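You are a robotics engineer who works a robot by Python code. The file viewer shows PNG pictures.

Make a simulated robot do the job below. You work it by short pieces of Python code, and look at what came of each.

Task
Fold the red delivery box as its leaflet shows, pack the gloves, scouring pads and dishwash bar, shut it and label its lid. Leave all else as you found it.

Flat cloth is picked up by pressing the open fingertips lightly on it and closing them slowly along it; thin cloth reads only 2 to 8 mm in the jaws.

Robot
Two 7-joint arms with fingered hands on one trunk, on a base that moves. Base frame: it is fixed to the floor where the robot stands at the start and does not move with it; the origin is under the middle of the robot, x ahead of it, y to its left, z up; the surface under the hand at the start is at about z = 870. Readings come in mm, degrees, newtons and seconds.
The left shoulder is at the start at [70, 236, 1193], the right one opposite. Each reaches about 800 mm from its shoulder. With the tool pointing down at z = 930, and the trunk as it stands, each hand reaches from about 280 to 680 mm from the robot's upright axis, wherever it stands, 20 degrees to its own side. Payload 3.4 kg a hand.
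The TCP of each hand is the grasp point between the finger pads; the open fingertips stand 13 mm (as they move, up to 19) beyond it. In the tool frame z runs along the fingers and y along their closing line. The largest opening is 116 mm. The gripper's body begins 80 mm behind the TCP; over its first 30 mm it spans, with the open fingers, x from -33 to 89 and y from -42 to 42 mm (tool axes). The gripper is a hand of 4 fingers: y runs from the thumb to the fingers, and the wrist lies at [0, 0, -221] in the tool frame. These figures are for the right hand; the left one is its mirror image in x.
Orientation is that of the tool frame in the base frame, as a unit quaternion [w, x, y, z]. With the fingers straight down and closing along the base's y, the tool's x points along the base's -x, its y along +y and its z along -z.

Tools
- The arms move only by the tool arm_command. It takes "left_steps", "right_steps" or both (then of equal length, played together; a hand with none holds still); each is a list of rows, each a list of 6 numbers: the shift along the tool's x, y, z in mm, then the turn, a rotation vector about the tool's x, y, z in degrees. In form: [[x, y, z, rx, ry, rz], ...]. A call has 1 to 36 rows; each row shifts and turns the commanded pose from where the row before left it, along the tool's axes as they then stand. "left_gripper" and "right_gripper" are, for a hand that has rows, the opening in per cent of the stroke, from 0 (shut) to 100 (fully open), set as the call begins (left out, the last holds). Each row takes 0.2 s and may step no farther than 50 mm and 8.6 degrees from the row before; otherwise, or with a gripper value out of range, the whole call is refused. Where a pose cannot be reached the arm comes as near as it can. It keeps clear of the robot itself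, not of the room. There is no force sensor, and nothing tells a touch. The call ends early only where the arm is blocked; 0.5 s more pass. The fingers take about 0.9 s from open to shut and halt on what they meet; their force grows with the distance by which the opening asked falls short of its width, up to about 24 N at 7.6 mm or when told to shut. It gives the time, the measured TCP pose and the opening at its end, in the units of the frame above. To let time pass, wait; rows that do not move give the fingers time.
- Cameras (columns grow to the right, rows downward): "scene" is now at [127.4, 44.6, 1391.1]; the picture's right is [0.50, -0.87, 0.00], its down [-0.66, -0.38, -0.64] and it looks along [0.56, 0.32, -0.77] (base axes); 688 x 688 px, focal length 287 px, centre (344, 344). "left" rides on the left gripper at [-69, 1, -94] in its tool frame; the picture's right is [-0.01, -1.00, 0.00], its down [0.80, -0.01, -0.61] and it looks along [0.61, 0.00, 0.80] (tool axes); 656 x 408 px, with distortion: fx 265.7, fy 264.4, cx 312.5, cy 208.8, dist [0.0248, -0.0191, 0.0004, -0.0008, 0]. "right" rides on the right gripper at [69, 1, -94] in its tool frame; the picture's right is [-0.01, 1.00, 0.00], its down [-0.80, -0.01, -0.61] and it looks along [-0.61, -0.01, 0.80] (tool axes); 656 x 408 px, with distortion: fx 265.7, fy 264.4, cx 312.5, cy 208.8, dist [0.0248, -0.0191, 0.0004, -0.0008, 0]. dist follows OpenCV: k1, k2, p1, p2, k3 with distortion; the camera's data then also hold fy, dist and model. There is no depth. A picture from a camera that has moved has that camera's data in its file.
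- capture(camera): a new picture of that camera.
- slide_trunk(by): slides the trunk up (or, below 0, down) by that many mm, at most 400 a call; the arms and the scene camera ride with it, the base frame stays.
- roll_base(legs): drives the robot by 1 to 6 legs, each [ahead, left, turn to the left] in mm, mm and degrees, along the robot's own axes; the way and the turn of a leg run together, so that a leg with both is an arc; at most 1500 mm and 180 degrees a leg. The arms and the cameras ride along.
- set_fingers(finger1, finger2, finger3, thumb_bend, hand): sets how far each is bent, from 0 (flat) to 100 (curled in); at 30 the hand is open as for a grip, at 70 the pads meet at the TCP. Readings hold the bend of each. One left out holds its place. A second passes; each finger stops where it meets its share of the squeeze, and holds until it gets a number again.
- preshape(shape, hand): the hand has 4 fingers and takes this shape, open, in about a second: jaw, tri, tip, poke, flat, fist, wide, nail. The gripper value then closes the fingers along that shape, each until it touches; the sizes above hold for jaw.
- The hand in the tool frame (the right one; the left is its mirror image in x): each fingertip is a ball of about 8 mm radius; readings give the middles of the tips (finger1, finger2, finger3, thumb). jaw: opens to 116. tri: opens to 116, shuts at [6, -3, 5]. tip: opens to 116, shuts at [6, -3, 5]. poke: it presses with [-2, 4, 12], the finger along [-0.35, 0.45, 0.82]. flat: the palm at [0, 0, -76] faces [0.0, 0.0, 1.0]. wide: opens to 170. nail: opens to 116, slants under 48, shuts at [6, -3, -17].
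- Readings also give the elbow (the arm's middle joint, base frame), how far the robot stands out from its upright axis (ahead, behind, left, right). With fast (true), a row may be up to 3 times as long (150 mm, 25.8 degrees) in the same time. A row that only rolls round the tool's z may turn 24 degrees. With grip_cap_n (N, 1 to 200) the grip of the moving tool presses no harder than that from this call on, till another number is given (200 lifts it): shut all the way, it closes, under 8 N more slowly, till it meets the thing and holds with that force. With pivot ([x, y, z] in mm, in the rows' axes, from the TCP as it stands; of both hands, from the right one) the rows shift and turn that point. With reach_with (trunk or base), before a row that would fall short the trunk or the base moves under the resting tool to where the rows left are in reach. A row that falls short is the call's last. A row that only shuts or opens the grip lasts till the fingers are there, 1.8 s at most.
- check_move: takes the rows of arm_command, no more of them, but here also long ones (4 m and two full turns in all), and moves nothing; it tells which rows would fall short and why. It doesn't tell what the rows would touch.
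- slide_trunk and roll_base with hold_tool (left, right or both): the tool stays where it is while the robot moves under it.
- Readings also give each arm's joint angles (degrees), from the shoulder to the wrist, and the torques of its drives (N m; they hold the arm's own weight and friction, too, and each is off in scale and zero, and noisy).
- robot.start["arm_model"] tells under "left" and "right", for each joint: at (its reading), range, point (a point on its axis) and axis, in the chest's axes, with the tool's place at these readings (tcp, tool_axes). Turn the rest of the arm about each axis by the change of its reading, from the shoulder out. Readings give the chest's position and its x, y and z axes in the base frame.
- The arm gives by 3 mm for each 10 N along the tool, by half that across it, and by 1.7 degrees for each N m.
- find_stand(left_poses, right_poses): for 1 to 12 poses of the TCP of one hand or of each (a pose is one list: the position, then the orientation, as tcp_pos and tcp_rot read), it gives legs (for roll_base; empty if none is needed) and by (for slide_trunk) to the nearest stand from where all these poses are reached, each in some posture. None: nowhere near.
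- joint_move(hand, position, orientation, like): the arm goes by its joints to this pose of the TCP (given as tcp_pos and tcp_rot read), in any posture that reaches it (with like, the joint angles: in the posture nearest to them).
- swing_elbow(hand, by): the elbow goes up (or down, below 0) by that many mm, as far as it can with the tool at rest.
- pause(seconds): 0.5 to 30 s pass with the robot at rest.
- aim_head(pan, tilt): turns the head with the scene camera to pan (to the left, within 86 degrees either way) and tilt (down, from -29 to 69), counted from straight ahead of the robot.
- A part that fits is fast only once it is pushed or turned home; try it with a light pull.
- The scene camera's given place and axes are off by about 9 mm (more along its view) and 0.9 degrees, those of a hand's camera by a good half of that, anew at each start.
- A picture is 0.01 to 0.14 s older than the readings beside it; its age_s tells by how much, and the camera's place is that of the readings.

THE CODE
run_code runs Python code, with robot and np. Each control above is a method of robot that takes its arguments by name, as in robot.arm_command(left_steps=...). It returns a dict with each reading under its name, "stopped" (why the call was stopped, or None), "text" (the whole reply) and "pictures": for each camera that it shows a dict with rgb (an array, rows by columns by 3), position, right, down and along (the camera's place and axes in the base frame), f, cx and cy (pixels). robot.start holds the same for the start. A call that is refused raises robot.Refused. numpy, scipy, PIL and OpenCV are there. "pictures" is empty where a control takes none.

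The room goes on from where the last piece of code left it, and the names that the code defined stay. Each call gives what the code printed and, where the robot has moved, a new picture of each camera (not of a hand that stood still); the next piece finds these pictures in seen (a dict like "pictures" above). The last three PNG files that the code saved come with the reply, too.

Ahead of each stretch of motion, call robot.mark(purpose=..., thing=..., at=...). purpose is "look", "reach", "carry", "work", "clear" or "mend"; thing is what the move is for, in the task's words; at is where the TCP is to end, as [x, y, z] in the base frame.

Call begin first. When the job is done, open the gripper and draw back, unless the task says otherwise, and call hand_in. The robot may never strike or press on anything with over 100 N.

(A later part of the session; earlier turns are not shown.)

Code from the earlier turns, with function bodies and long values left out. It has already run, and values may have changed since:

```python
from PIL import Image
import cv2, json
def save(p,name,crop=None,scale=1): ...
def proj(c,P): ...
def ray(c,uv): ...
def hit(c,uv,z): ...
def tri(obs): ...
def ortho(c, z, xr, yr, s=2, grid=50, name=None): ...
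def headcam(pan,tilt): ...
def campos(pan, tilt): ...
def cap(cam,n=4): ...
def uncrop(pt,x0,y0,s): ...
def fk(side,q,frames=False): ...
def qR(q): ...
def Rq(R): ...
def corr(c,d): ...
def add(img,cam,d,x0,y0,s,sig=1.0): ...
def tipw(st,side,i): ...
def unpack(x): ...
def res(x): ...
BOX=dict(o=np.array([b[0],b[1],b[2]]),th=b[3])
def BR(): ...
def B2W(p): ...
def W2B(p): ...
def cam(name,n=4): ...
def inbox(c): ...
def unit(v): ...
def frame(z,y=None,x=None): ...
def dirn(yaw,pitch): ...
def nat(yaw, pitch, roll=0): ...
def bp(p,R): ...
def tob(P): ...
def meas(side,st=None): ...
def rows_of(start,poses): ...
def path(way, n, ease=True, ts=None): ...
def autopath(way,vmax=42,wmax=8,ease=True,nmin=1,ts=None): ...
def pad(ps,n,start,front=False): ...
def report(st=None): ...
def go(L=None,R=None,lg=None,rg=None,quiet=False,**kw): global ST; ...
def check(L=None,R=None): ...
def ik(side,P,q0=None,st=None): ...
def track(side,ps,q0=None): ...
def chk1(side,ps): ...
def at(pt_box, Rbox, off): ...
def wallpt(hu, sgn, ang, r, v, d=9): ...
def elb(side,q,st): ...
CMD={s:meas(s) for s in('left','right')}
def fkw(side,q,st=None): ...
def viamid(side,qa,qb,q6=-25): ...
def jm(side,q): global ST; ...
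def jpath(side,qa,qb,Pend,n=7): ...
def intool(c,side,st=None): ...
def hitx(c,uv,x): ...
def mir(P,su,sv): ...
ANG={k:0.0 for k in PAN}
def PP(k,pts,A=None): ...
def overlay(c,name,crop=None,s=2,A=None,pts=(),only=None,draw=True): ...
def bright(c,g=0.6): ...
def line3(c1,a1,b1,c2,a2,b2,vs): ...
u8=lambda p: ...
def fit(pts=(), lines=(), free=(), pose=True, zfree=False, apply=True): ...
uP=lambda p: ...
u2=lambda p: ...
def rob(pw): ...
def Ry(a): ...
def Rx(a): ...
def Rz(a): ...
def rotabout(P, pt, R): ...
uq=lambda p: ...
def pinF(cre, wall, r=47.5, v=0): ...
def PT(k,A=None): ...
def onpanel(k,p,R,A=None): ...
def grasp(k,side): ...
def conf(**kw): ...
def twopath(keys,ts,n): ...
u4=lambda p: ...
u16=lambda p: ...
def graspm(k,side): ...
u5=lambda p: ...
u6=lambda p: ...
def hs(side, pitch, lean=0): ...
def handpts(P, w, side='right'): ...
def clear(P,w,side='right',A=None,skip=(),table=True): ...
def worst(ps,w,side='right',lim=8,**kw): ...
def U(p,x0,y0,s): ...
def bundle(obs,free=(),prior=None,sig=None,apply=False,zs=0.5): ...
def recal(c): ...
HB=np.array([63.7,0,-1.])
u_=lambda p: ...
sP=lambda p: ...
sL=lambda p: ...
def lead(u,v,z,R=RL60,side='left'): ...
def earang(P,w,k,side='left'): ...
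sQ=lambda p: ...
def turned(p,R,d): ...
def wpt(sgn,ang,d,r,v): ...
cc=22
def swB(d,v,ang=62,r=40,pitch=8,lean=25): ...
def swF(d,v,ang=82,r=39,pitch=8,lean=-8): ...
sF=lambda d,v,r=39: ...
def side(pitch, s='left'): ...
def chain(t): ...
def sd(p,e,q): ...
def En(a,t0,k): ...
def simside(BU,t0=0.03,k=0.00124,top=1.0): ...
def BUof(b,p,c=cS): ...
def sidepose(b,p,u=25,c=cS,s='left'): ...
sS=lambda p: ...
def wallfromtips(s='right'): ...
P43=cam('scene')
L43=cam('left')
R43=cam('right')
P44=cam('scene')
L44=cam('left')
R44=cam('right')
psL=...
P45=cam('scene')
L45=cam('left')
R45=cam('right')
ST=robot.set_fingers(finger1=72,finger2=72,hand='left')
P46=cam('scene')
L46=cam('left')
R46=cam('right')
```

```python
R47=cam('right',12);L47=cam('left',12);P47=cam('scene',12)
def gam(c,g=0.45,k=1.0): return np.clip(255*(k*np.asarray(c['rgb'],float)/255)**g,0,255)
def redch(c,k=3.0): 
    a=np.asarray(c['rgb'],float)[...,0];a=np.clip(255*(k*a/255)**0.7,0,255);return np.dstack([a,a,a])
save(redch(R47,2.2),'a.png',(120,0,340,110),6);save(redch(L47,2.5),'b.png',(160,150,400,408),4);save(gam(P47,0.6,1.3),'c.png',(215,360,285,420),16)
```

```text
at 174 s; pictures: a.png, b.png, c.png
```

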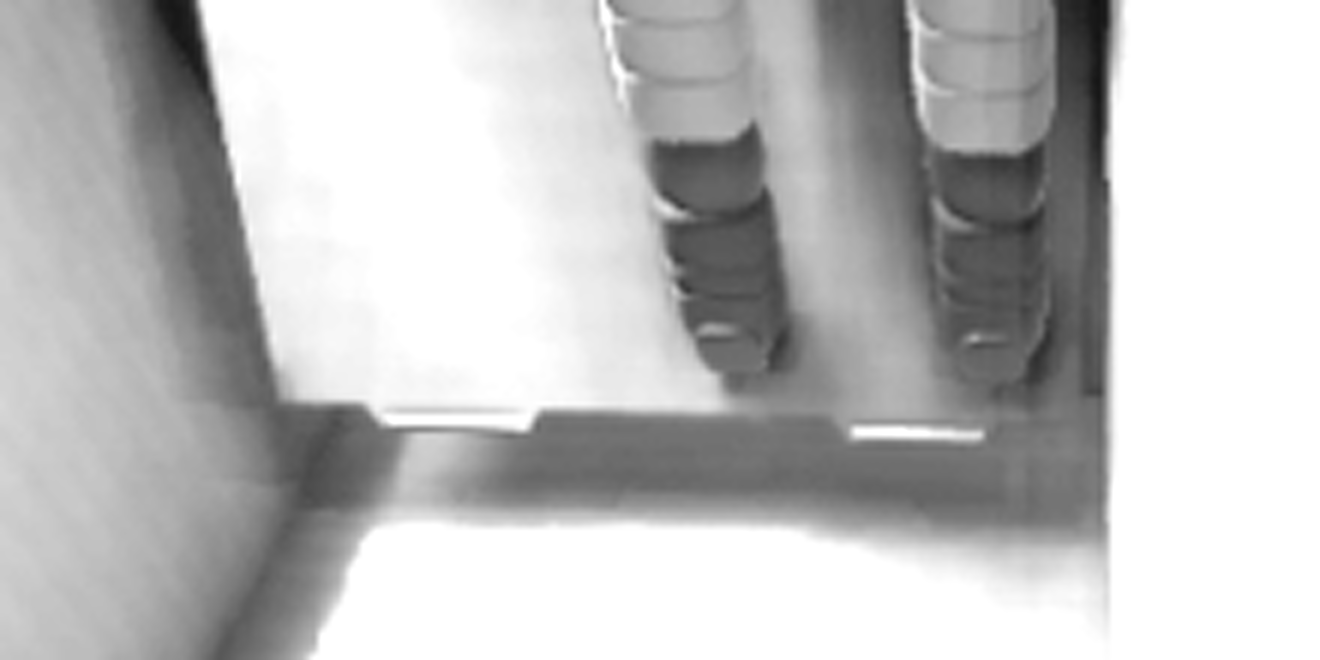

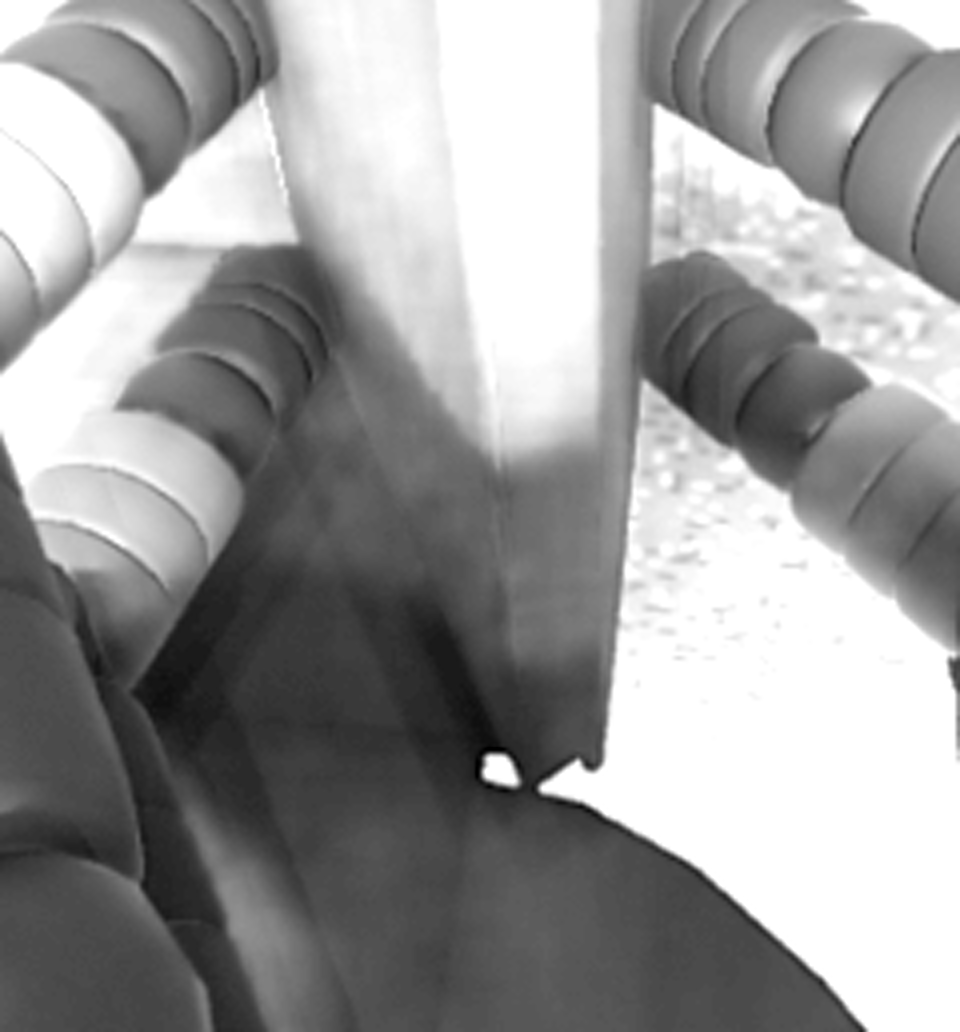

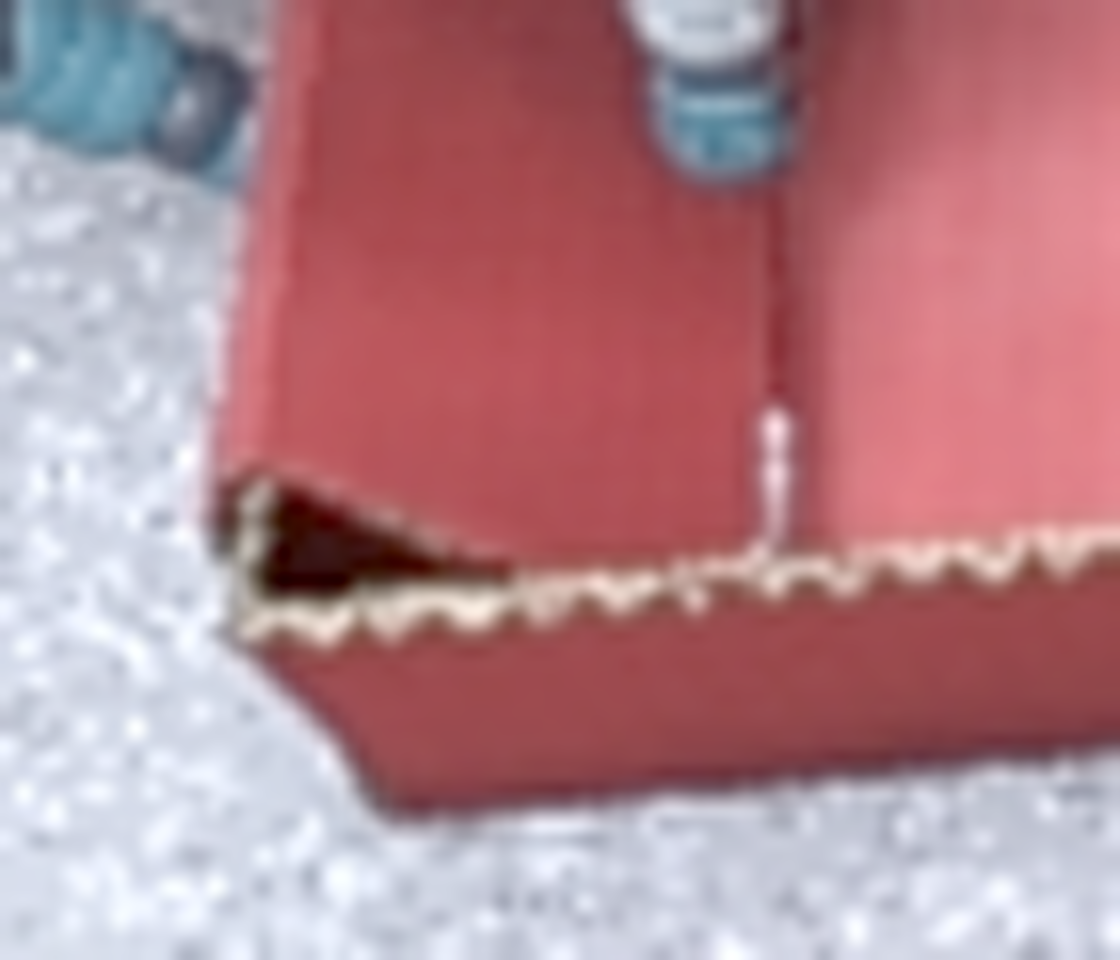

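```python
sR=lambda p:uncrop(p,120,0,6)
ANG.update(outL=91,stripL=80,inL=68,back=90)
pts=[(R47,'inL',(-58,264.4,-2),sR((278,402))),(R47,'inL',(-44,268,-2),sR((385,426))),(R47,'inL',(-23,268,-2),sR((527,428))),(R47,'inL',(23,268,-2),sR((850,437))),(R47,'inL',(44,268,-2),sR((983,440))),(R47,'bottom',(-47,-107),u_((214,519))),
(L47,'inL',(-23,268,-2),u_((393,99))),(L47,'outL',(65.3,187,-2),uncrop((598,768),160,150,4))]
lines=[(L47,'stripL',(-61,187,-2),(61,187,-2),u_((617,10))),(L47,'stripL',(-61,187,-2),(61,187,-2),uncrop((600,440),160,150,4)),(L47,'stripL',(-61,193.5,-2),(61,193.5,-2),u_((522,10))),(L47,'stripL',(-61,193.5,-2),(61,193.5,-2),uncrop((500,440),160,150,4)),
(L47,'outL',(-65,113.2,-2),(65,113.2,-2),u_((657,20))),(L47,'outL',(-65,113.2,-2),(65,113.2,-2),u_((651,250)))]
B0=dict(BOX);A0_=dict(ANG)
fit(pts=pts,lines=lines,free=['outL','stripL','inL'])
for i,k in((0,'inL'),(1,'inL'),(2,'outL'),(3,'outL')):
    T=PT(k);q=(W2B(tipw(ST,'left',i))-T[:3,3])@T[:3,:3];print(i,k,q.round(1),'ball centre off the face',round(-q[2]-2,1))
overlay(L47,'b.png',None,2,only=['outL','inL','stripL','back','lid','wingL']);overlay(R47,'a.png',(120,0,340,110),6)
```

```text
shift(box) [-0.68 -1.56  0.  ] turn 0.04 {'outL': np.float64(90.8), 'stripL': np.float64(53.0), 'inL': np.float64(94.2)}
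 res [ 0.4 -0.3 -0.3  0.8  0.4  1.2 -1.   1.3  0.4  1.5 -0.6  0.1 -0.1  0.9  1.3 -4.4 -3.7 -1.6  1.9  1.7  0.2  0. ]
{'o': array([553.16, 432.92, 870.2 ]), 'th': np.float64(-6.840140444606424)}
0 inL [  7.7 248.  -10.7] ball centre off the face 8.7
1 inL [ 46.  248.3 -10.9] ball centre off the face 8.9
2 outL [ 46.  148.1  -5.5] ball centre off the face 3.5
3 outL [  7.5 147.6  -5.4] ball centre off the face 3.4
at 174 s; pictures: b.png, a.png
```

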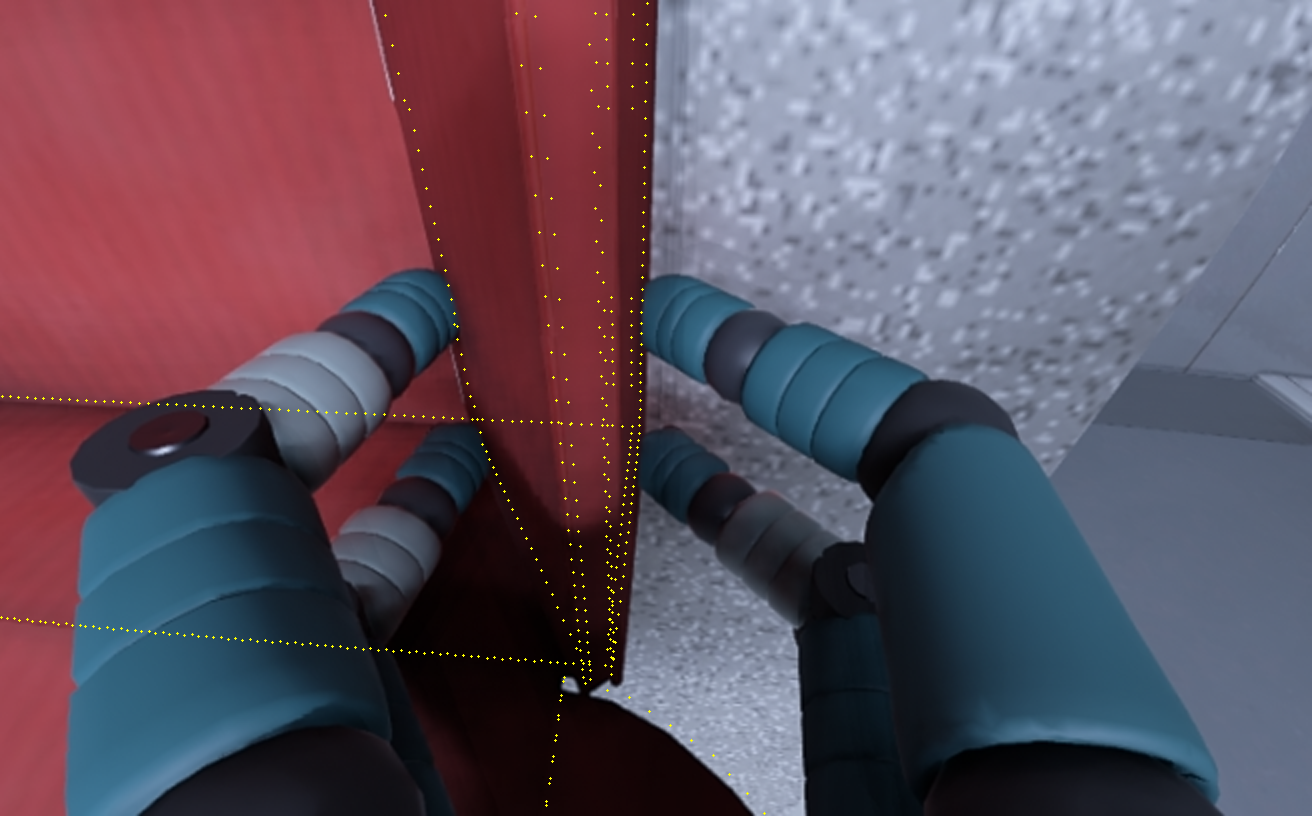

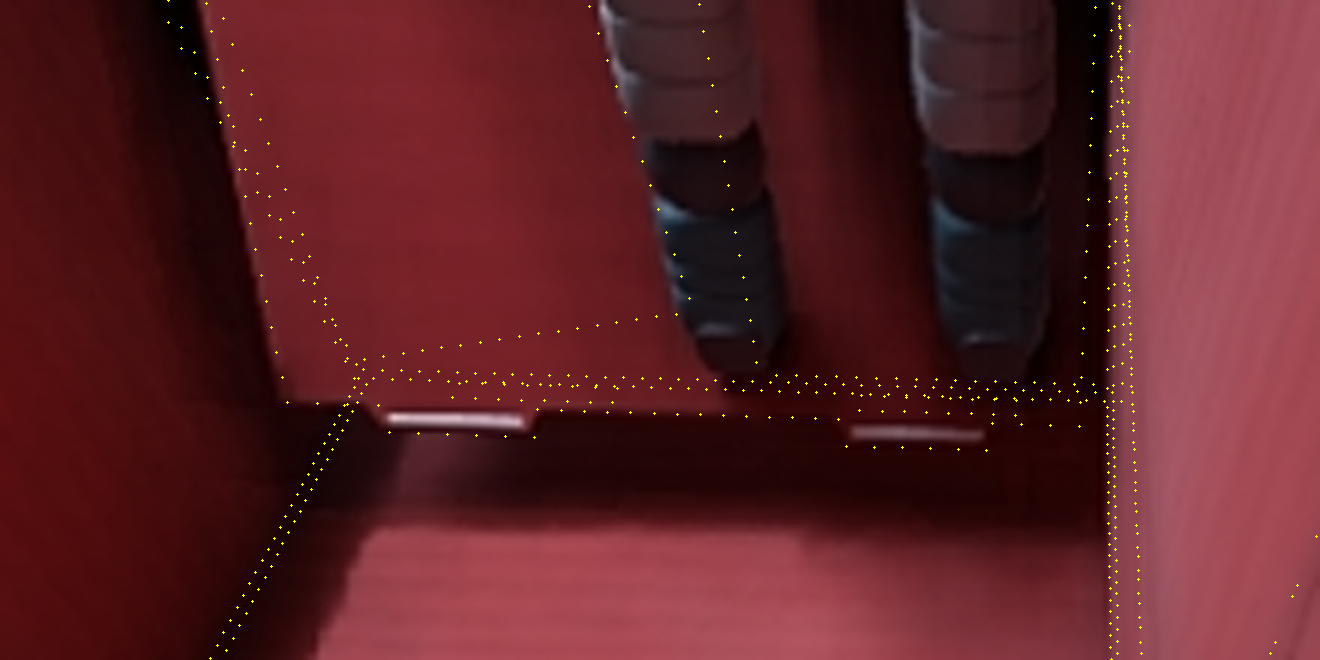

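```python
def tipcirc(c,st,sd_,name,crop,s,g=0.7):
    im=np.array(gam(c,g,1.3),dtype=np.uint8);x0,y0,x1,y1=crop
    im=np.ascontiguousarray(cv2.resize(im[y0:y1,x0:x1],None,fx=s,fy=s,interpolation=cv2.INTER_CUBIC))
    for i in range(4):
        p=tipw(st,sd_,i);uv=(proj(c,p)-[x0,y0]+0.5)*s-0.5;r=c['f']*8/((p-c['position'])@c['along'])*s
        cv2.circle(im,(int(uv[0]),int(uv[1])),int(r),(255,255,0),1)
    Image.fromarray(im).save(name)
tipcirc(L47,ST,'left','a.png',(170,120,380,260),6)
save(gam(L44,0.7,1.3),'b.png',(170,120,380,260),6);save(gam(L43,0.7,1.3),'c.png',(200,120,430,260),6)
```

```text
at 174 s; pictures: a.png, b.png, c.png
```

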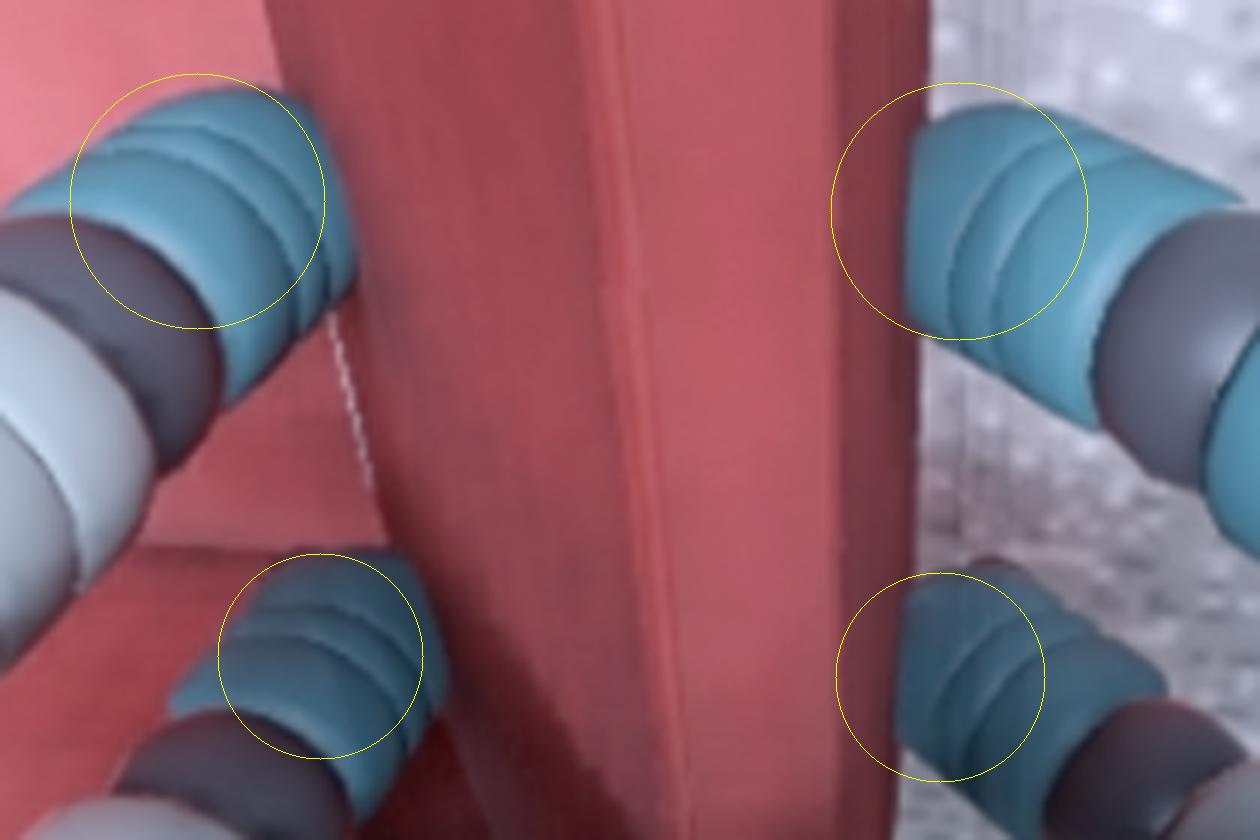

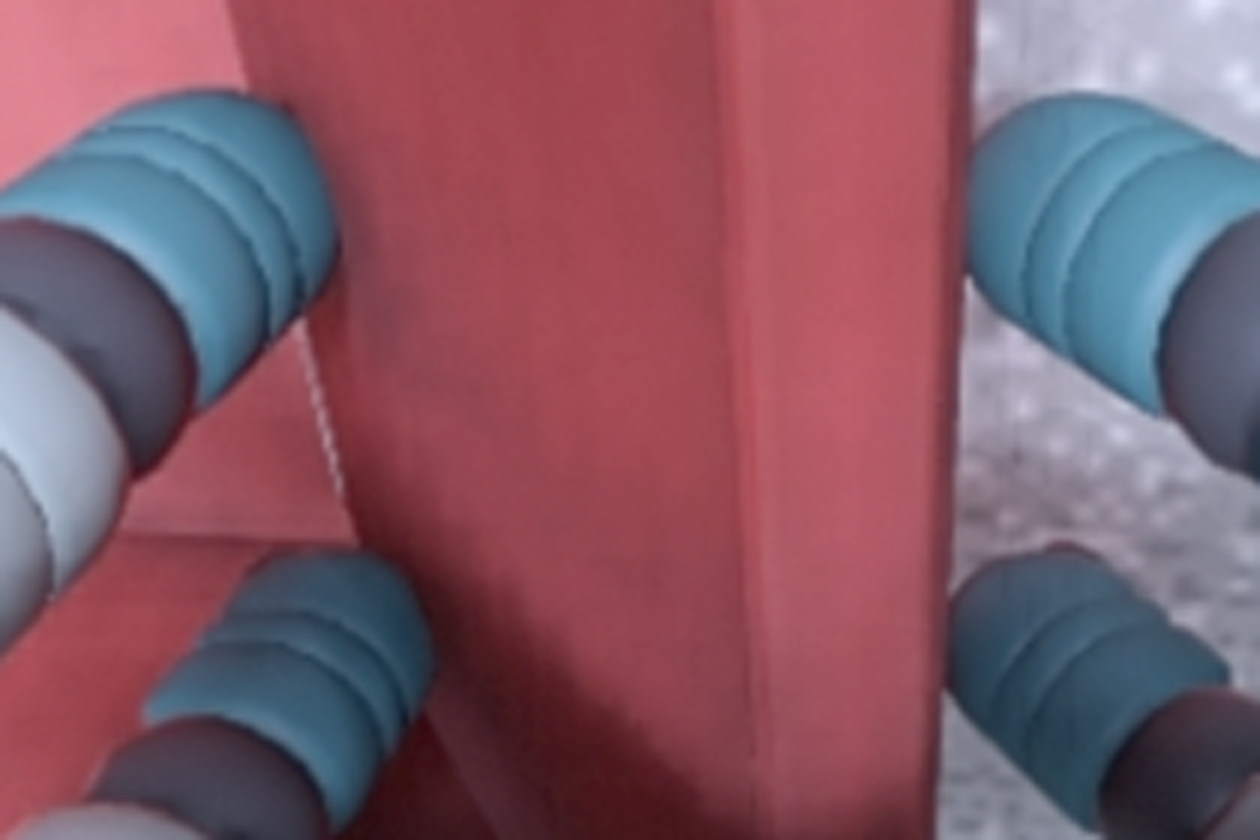

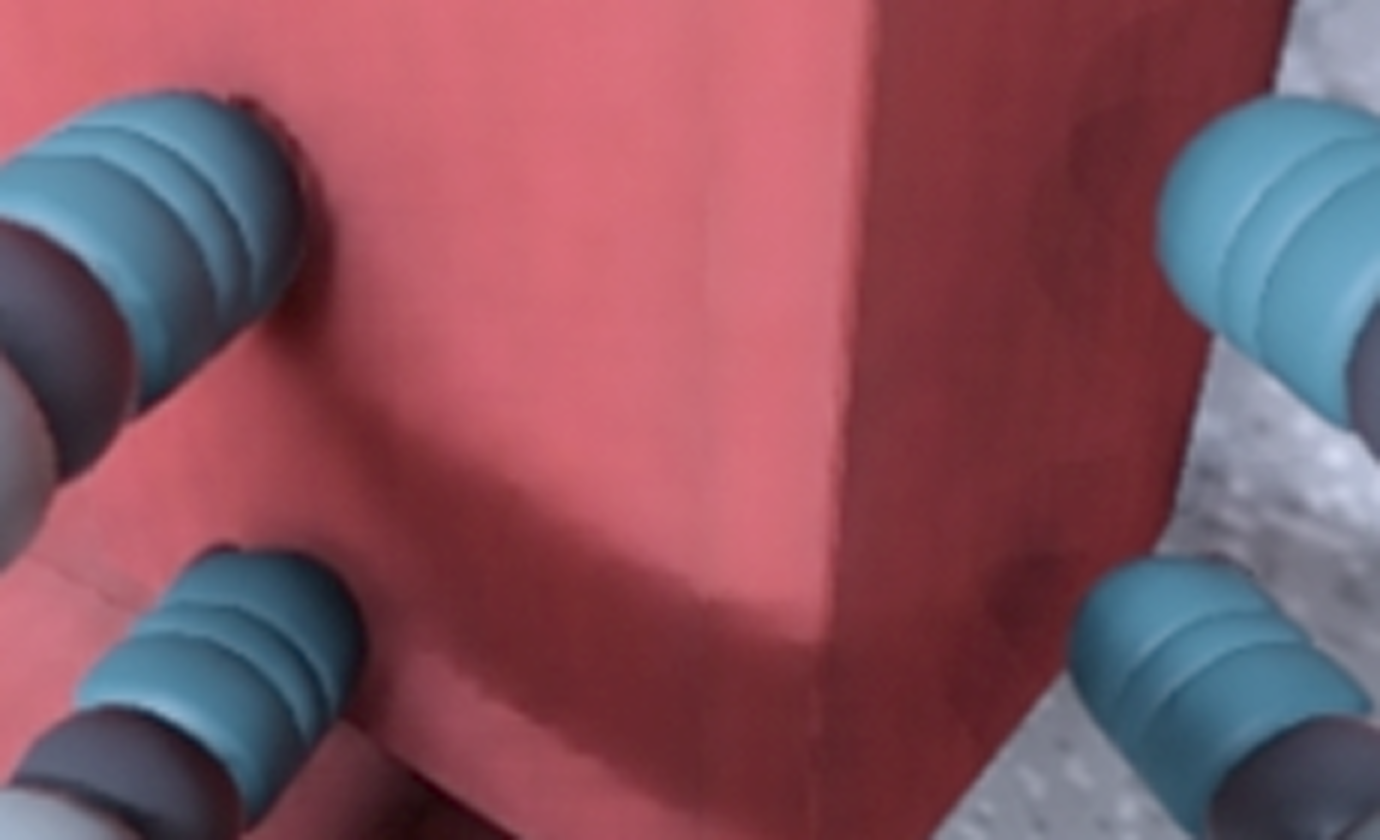

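```python
save(redch(R43,2.6),'a.png',(110,0,330,90),6)
im=np.hstack([cv2.resize(np.uint8(gam(P,0.7,1.2))[360:420,218:268],None,fx=9,fy=9,interpolation=cv2.INTER_CUBIC) for P in(P43,P44,P47)]);Image.fromarray(im).save('b.png')
im=np.hstack([cv2.resize(np.uint8(gam(P,0.45,1.6))[270:370,x0:x0+90],None,fx=5,fy=5,interpolation=cv2.INTER_CUBIC) for P,x0 in((L43,280),(L44,255),(L47,245))]);Image.fromarray(im).save('c.png')
```

```text
at 174 s; pictures: a.png, b.png, c.png
```

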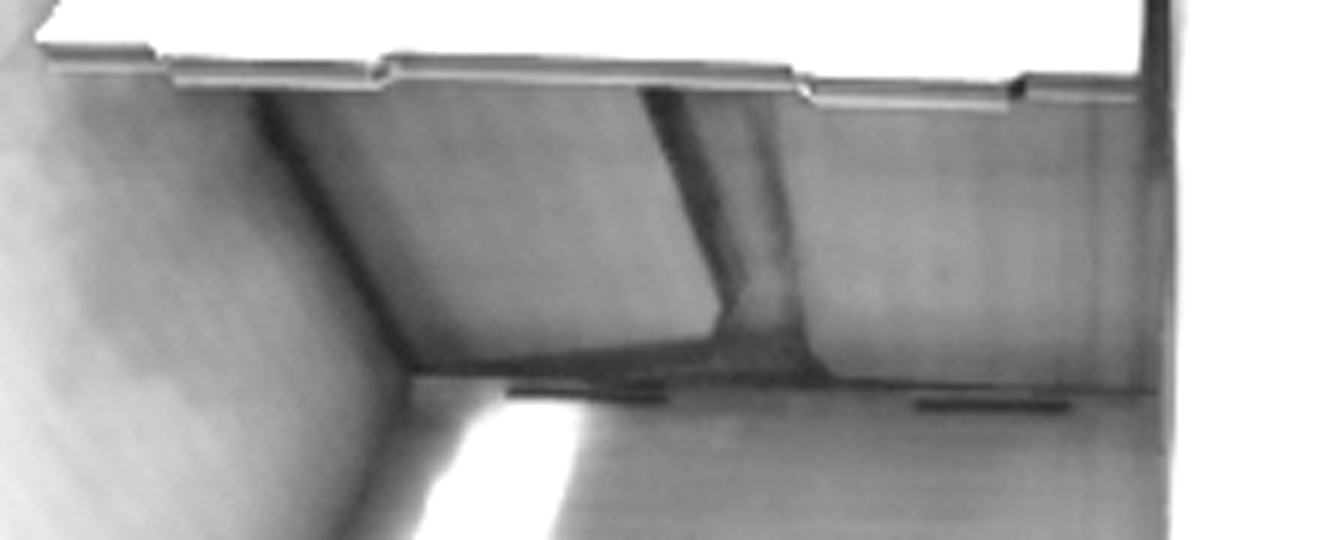

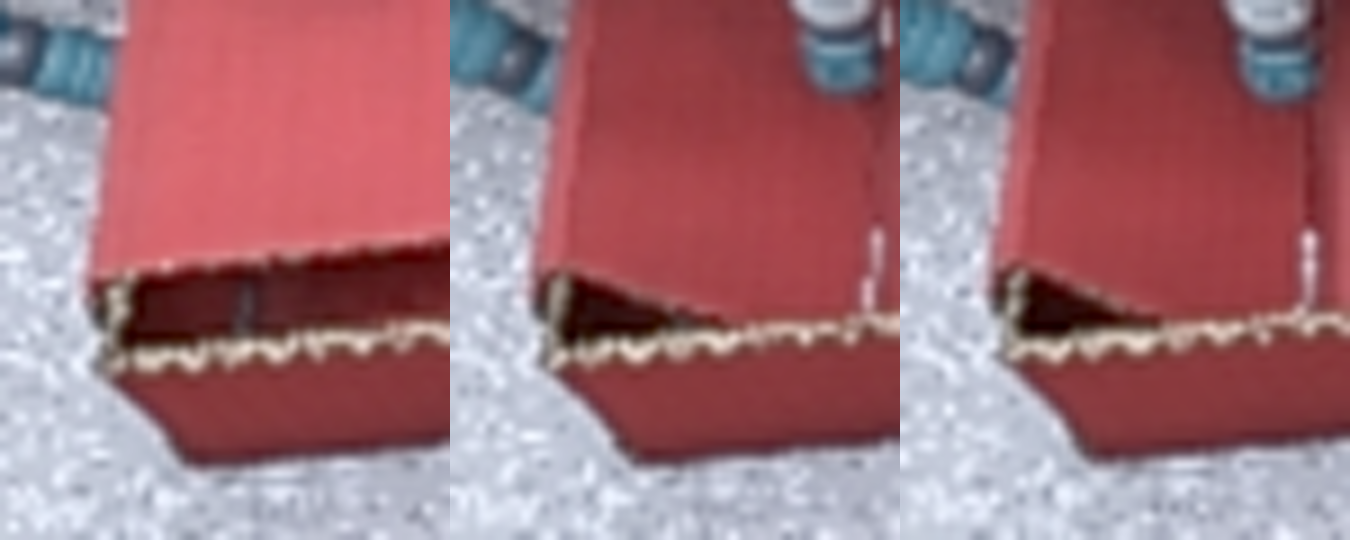

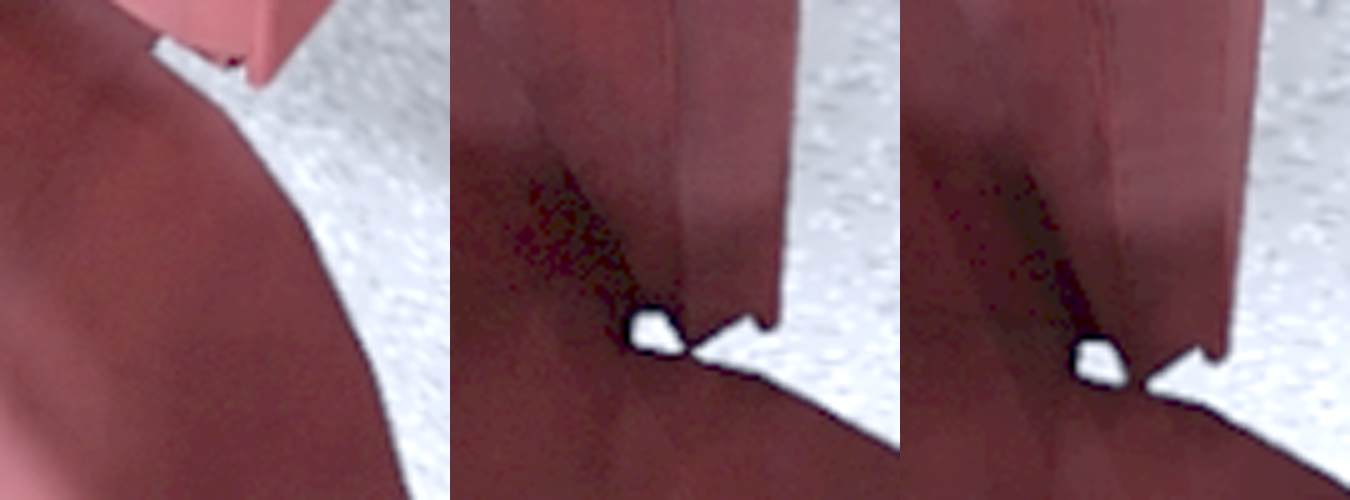

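```python
ANG.update(outL=91,stripL=55,inL=93,front=78,back=78,earFL=90,earBL=90,earFR=0,earBR=0,lid=-14)
def rB(d,v,ang=78,r=40,pitch=10,lean=11): return at(wpt(1,ang,d,r,-v),hs('right',pitch,lean),[0,cc,5])
def rF(d,v,ang=78,r=39,pitch=10,lean=-11): return at(wpt(-1,ang,d,r,-v),hs('right',pitch,lean),[0,-cc,5])
PR=tob(CMD['right'])
r1=[bp(*rotabout(PR,HB,Ry(a))) for a in(4,9,12)]
keyB=[rB(-18,128,r=44,pitch=14,lean=9),rB(-10,146,r=42,pitch=12),rB(12,146),rB(28,138),rB(34,122),rB(34,104),rB(32,88)]
for P in keyB: print(tob(P)[0].round(),earang(P,2*cc-16,'earBR','right'),{k:round(x) for k,x in clear(P,2*cc-16,'right',skip=('earBR',)).items() if x<9})
ANG.update(earBR=78)
keyF=[rB(33,112),rB(36,160,lean=5),rF(40,186,r=42,lean=-6),rF(-6,184),rF(-13,165),rF(-9,147),rF(12,146),rF(28,138),rF(34,122),rF(34,104),rF(32,88)]
for P in keyF: print(tob(P)[0].round(),earang(P,2*cc-16,'earFR','right'),{k:round(x) for k,x in clear(P,2*cc-16,'right').items() if x<9})
ANG.update(earBR=0)
print(tob(r1[-1])[0]);print(track('right',r1+keyB+keyF)[::2].round(0))
```

```text
[  69. -133.   43.] (80, 20, [124.0, -139.0]) {}
[  61. -151.   43.] (58, 20, [124.0, -156.0]) {}
[  39. -151.   46.] (66, 20, [122.0, -175.0]) {}
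[  23. -143.   49.] (62, 30, [122.0, -147.0]) {}
[  17. -127.   50.] (90, 30, [122.0, -144.0]) {}
[  17. -109.   50.] (119, 30, [122.0, -145.0]) {}
[ 19. -93.  50.] (140, 30, [122.0, -150.0]) {'back': 7}
[  18. -117.   50.] (92, 0, [-87.0, -173.0]) {'earBR': -7}
[  15. -165.   48.] None {}
[ -12. -191.   52.] None {}
[ -56. -189.   41.] None {'earFR': 4}
[ -63. -170.   39.] (39, 30, [-121.0, -170.0]) {'earFR': 4}
[ -59. -152.   40.] (56, 30, [-121.0, -158.0]) {'earFR': 0}
[ -39. -151.   45.] (66, 30, [-121.0, -175.0]) {'earFR': -8}
[ -23. -143.   48.] (62, 20, [-121.0, -147.0]) {'earFR': 2}
[ -17. -127.   49.] (90, 20, [-121.0, -144.0]) {'earFR': 2, 'earBR': -4}
[ -17. -109.   49.] (119, 20, [-121.0, -145.0]) {'earFR': 2, 'earBR': -5}
[-19. -93.  49.] (140, 20, [-121.0, -150.0]) {'front': 7, 'earFR': 0, 'earBR': -10}
[ 72.97 -99.05  43.37]
[[ 41.  21. -39.  68. 110. -73.   9.   0.]
 [ 43.  18. -38.  61. 109. -77.  14.   0.]
 [ 41.  22. -34.  58. 115. -85.  10.   0.]
 [ 31.  26. -30.  73. 115. -82.  15.   0.]
 [ 30.  23. -30.  77. 112. -78.  17.   0.]
 [ 30.  23. -30.  76. 112. -79.  17.   0.]
 [ 21.  33. -22.  84. 117. -82.  -1.   0.]
 [  7.  35. -17.  98. 114. -77.  -5.   0.]
 [ 13.  31. -20.  94. 112. -77.  -3.   0.]
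 [ 18.  27. -24.  91. 110. -75.  -1.   0.]
 [ 18.  25. -26.  92. 107. -72.   1.   0.]]
at 174 s; pictures: none, as the robot has not moved
```

```python
robot.mark(purpose='work',thing='back-right ear of the red delivery box',at=keyB[-1][0].tolist())
go(R=r1,quiet=True)
ts=np.r_[0,np.cumsum([1.6,1.2,1.3,1.1,1,1,1.2])]
psR=autopath([CMD['right']]+keyB,vmax=24,wmax=6,ts=ts)
go(R=[CMD['right']]+psR,rg=24)
ANG.update(earBR=138)
P48=cam('scene');R48=cam('right');overlay(P48,'a.png',(180,280,460,440),4.5);overlay(R48,'b.png',None,2)
```

```text
t 179.6 stopped None
left tcp(box) [ 28.44 111.66  35.9 ] err(box) [ 1.68 -0.26  3.08] rot err [-0.71 -0.05  0.11] w 32.1 fingers [45.0, 45.0, 73.0, 74.0]
   tips tool [[-18.7, 44.6, 5.0], [18.8, 44.0, 5.3], [19.2, -3.1, 1.8], [-19.2, -3.1, 2.7]]
   tips box [[9.8, 66.8, 34.6], [47.3, 67.4, 34.2], [47.6, 114.6, 33.9], [9.2, 114.5, 32.9]]
   q [47.0, 45.8, -45.7, 108.1, 67.8, -103.6, -35.5] tau [6.3, 1.77, 2.23, 1.18, 0.01, -0.06, -0.03]
right tcp(box) [ 18.35 -94.71  50.6 ] err(box) [-0.94 -1.79  0.77] rot err [-0.15  0.15 -0.14] w 28.9 jaw [61.0, 61.0, 60.0, 60.0]
   tips tool [[18.8, 21.1, 3.3], [-19.3, 22.0, 5.0], [-18.8, -21.7, 4.0], [19.2, -22.5, 4.8]]
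   tips box [[42.5, -88.2, 64.1], [36.1, -93.2, 26.8], [-6.7, -94.0, 35.9], [-0.2, -86.5, 72.7]]
   q [34.5, 27.8, -41.9, 78.0, 120.8, -70.4, 15.5] tau [11.5, 1.41, 5.32, 3.44, 0.75, 0.26, 0.08]
at 180 s; pictures: scene, right, a.png, b.png
```

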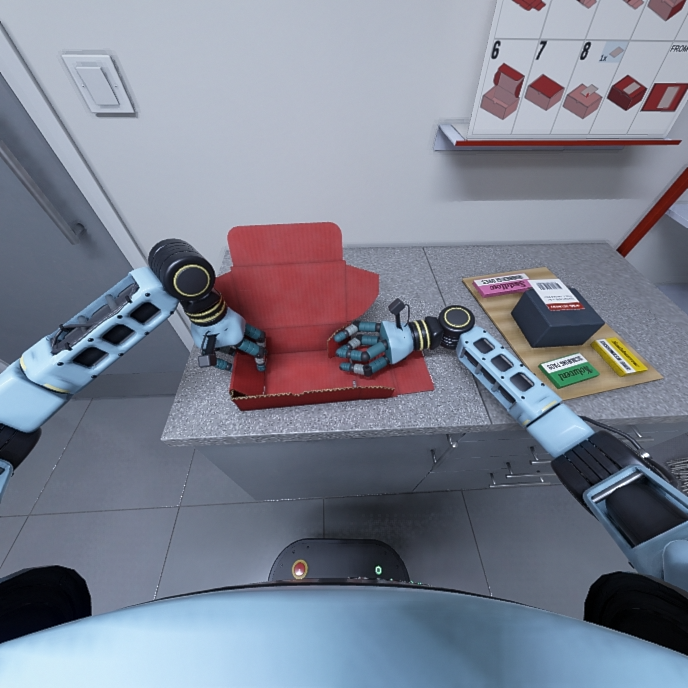

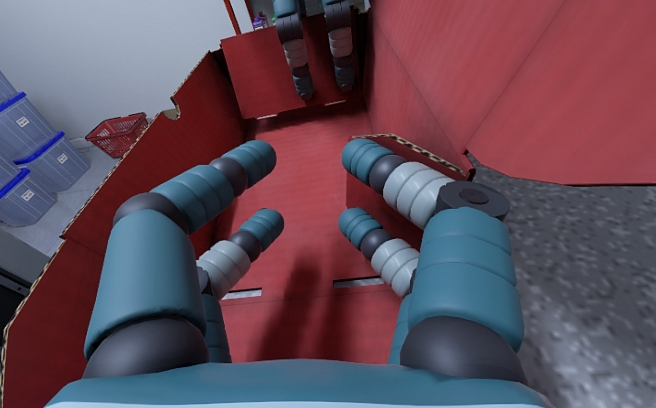

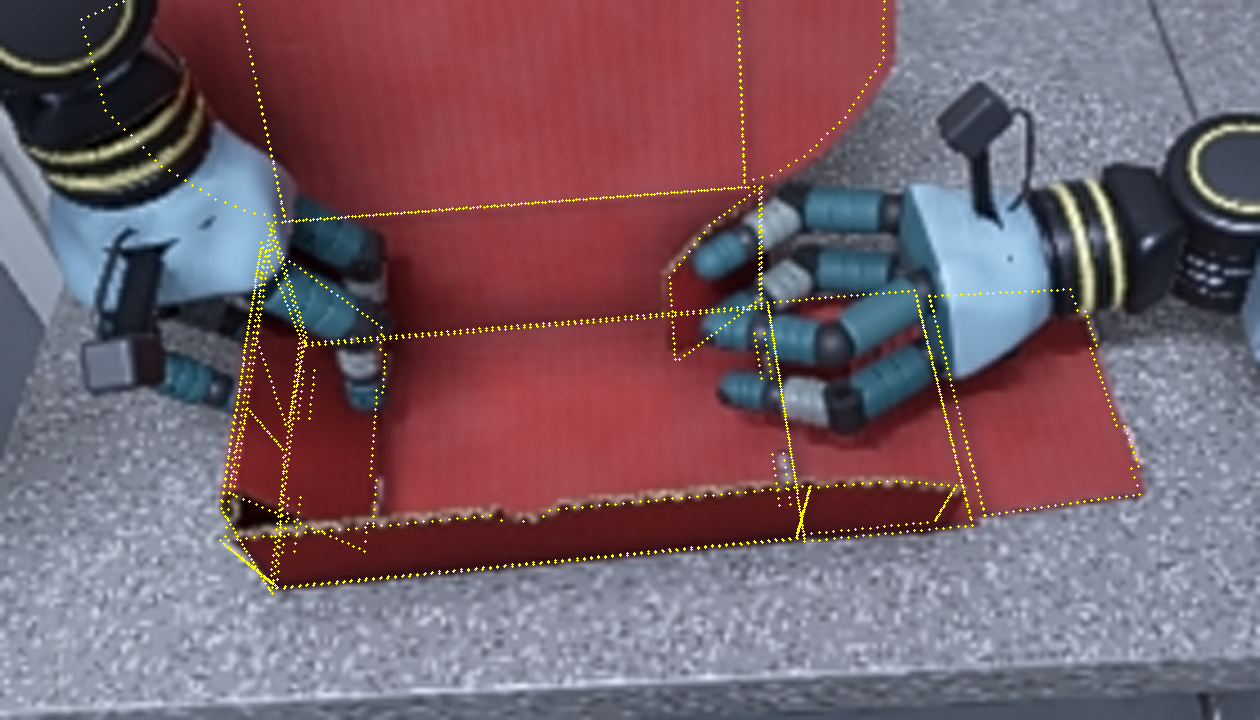

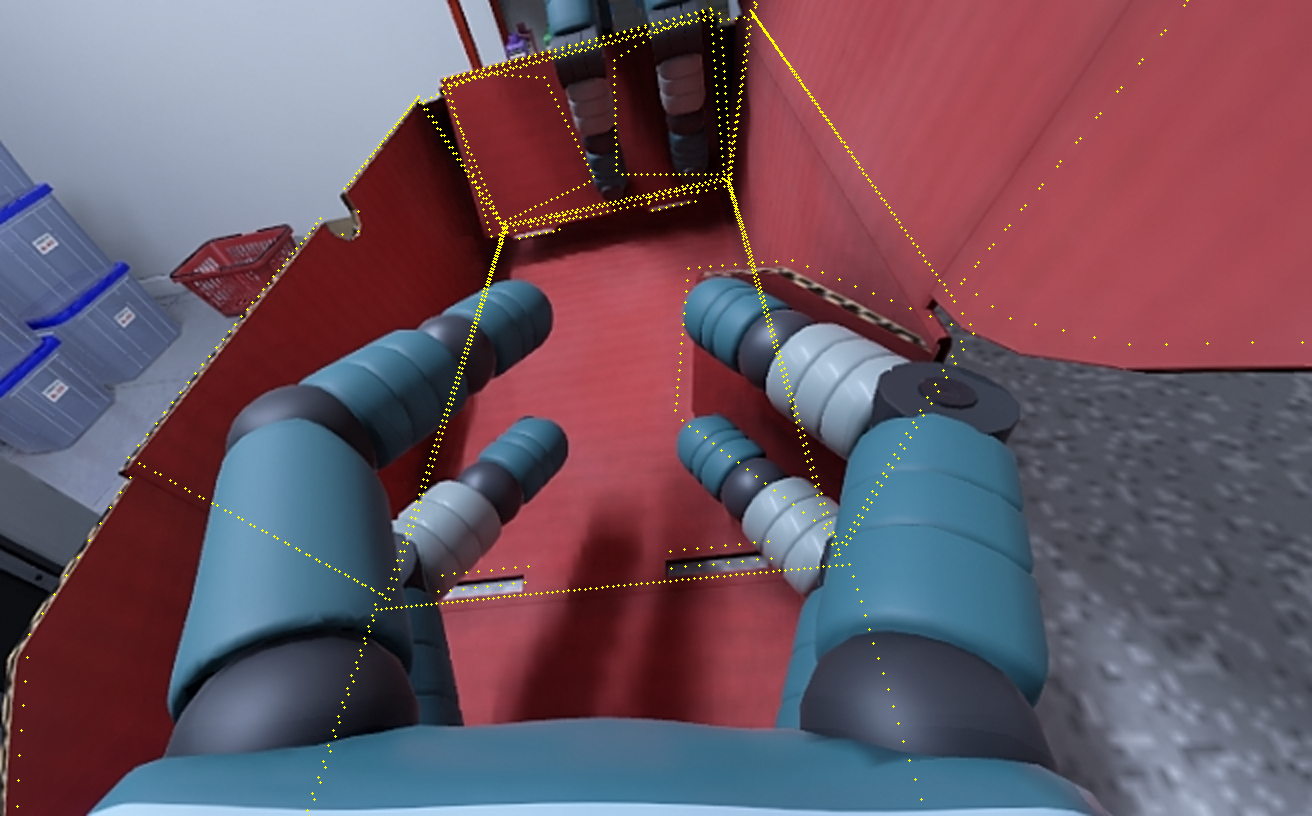

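```python
ST=robot.pause(seconds=4.5)
BOX['o']=BOX['o']+BR()@np.array([0,-2,0]);ANG.update(earBR=78,back=80)
keyF=[rB(33,112),rB(36,160,lean=5),rF(40,186,r=42,lean=-6),rF(-6,184),rF(-13,165),rF(-9,147),rF(12,146),rF(28,138),rF(34,122),rF(34,104),rF(32,88)]
ts=np.r_[0,np.cumsum([1.3,1.8,1.8,1.6,0.9,0.9,1.1,0.9,0.9,1,1.2])]
psR=autopath([CMD['right']]+keyF,vmax=32,wmax=8,ts=ts);print(len(psR))
robot.mark(purpose='work',thing='front-right ear of the red delivery box',at=psR[-1][0].tolist())
go(R=psR)
ANG.update(earFR=138,earBR=100)
P49=cam('scene');R49=cam('right');overlay(P49,'a.png',(180,280,460,440),4.5);overlay(R49,'b.png',None,2)
```

```text
14
t 187.4 stopped None
left tcp(box) [ 28.39 113.25  35.7 ] err(box) [ 1.63 -0.67  2.88] rot err [-0.71 -0.06 -0.12] w 31.6 fingers [45.0, 45.0, 73.0, 74.0]
   tips tool [[-18.7, 44.6, 5.0], [18.8, 44.0, 5.3], [19.2, -3.1, 1.8], [-19.2, -3.1, 2.7]]
   tips box [[9.6, 68.4, 34.4], [47.1, 68.9, 34.0], [47.6, 116.1, 33.7], [9.2, 116.2, 32.7]]
   q [47.0, 45.8, -45.8, 108.1, 67.8, -103.6, -35.6] tau [5.97, 2.87, 2.73, 1.23, -0.21, 0.08, 0.06]
right tcp(box) [-20.16 -93.3   51.4 ] err(box) [-1.08 -0.38  2.55] rot err [-0.17  0.2   0.2 ] w 28.4 jaw [61.0, 61.0, 60.0, 60.0]
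   tips tool [[18.4, 21.6, 5.3], [-18.9, 20.9, 3.8], [-18.8, -21.7, 4.0], [19.3, -22.3, 4.3]]
   tips box [[-2.2, -84.8, 72.3], [4.0, -92.8, 36.4], [-37.9, -92.8, 28.5], [-45.5, -85.8, 65.1]]
   q [23.9, 33.8, -37.8, 93.3, 118.0, -63.3, -2.5] tau [9.01, 1.63, 4.03, 4.63, 0.82, -0.37, 0.06]
at 187 s; pictures: scene, right, a.png, b.png
```

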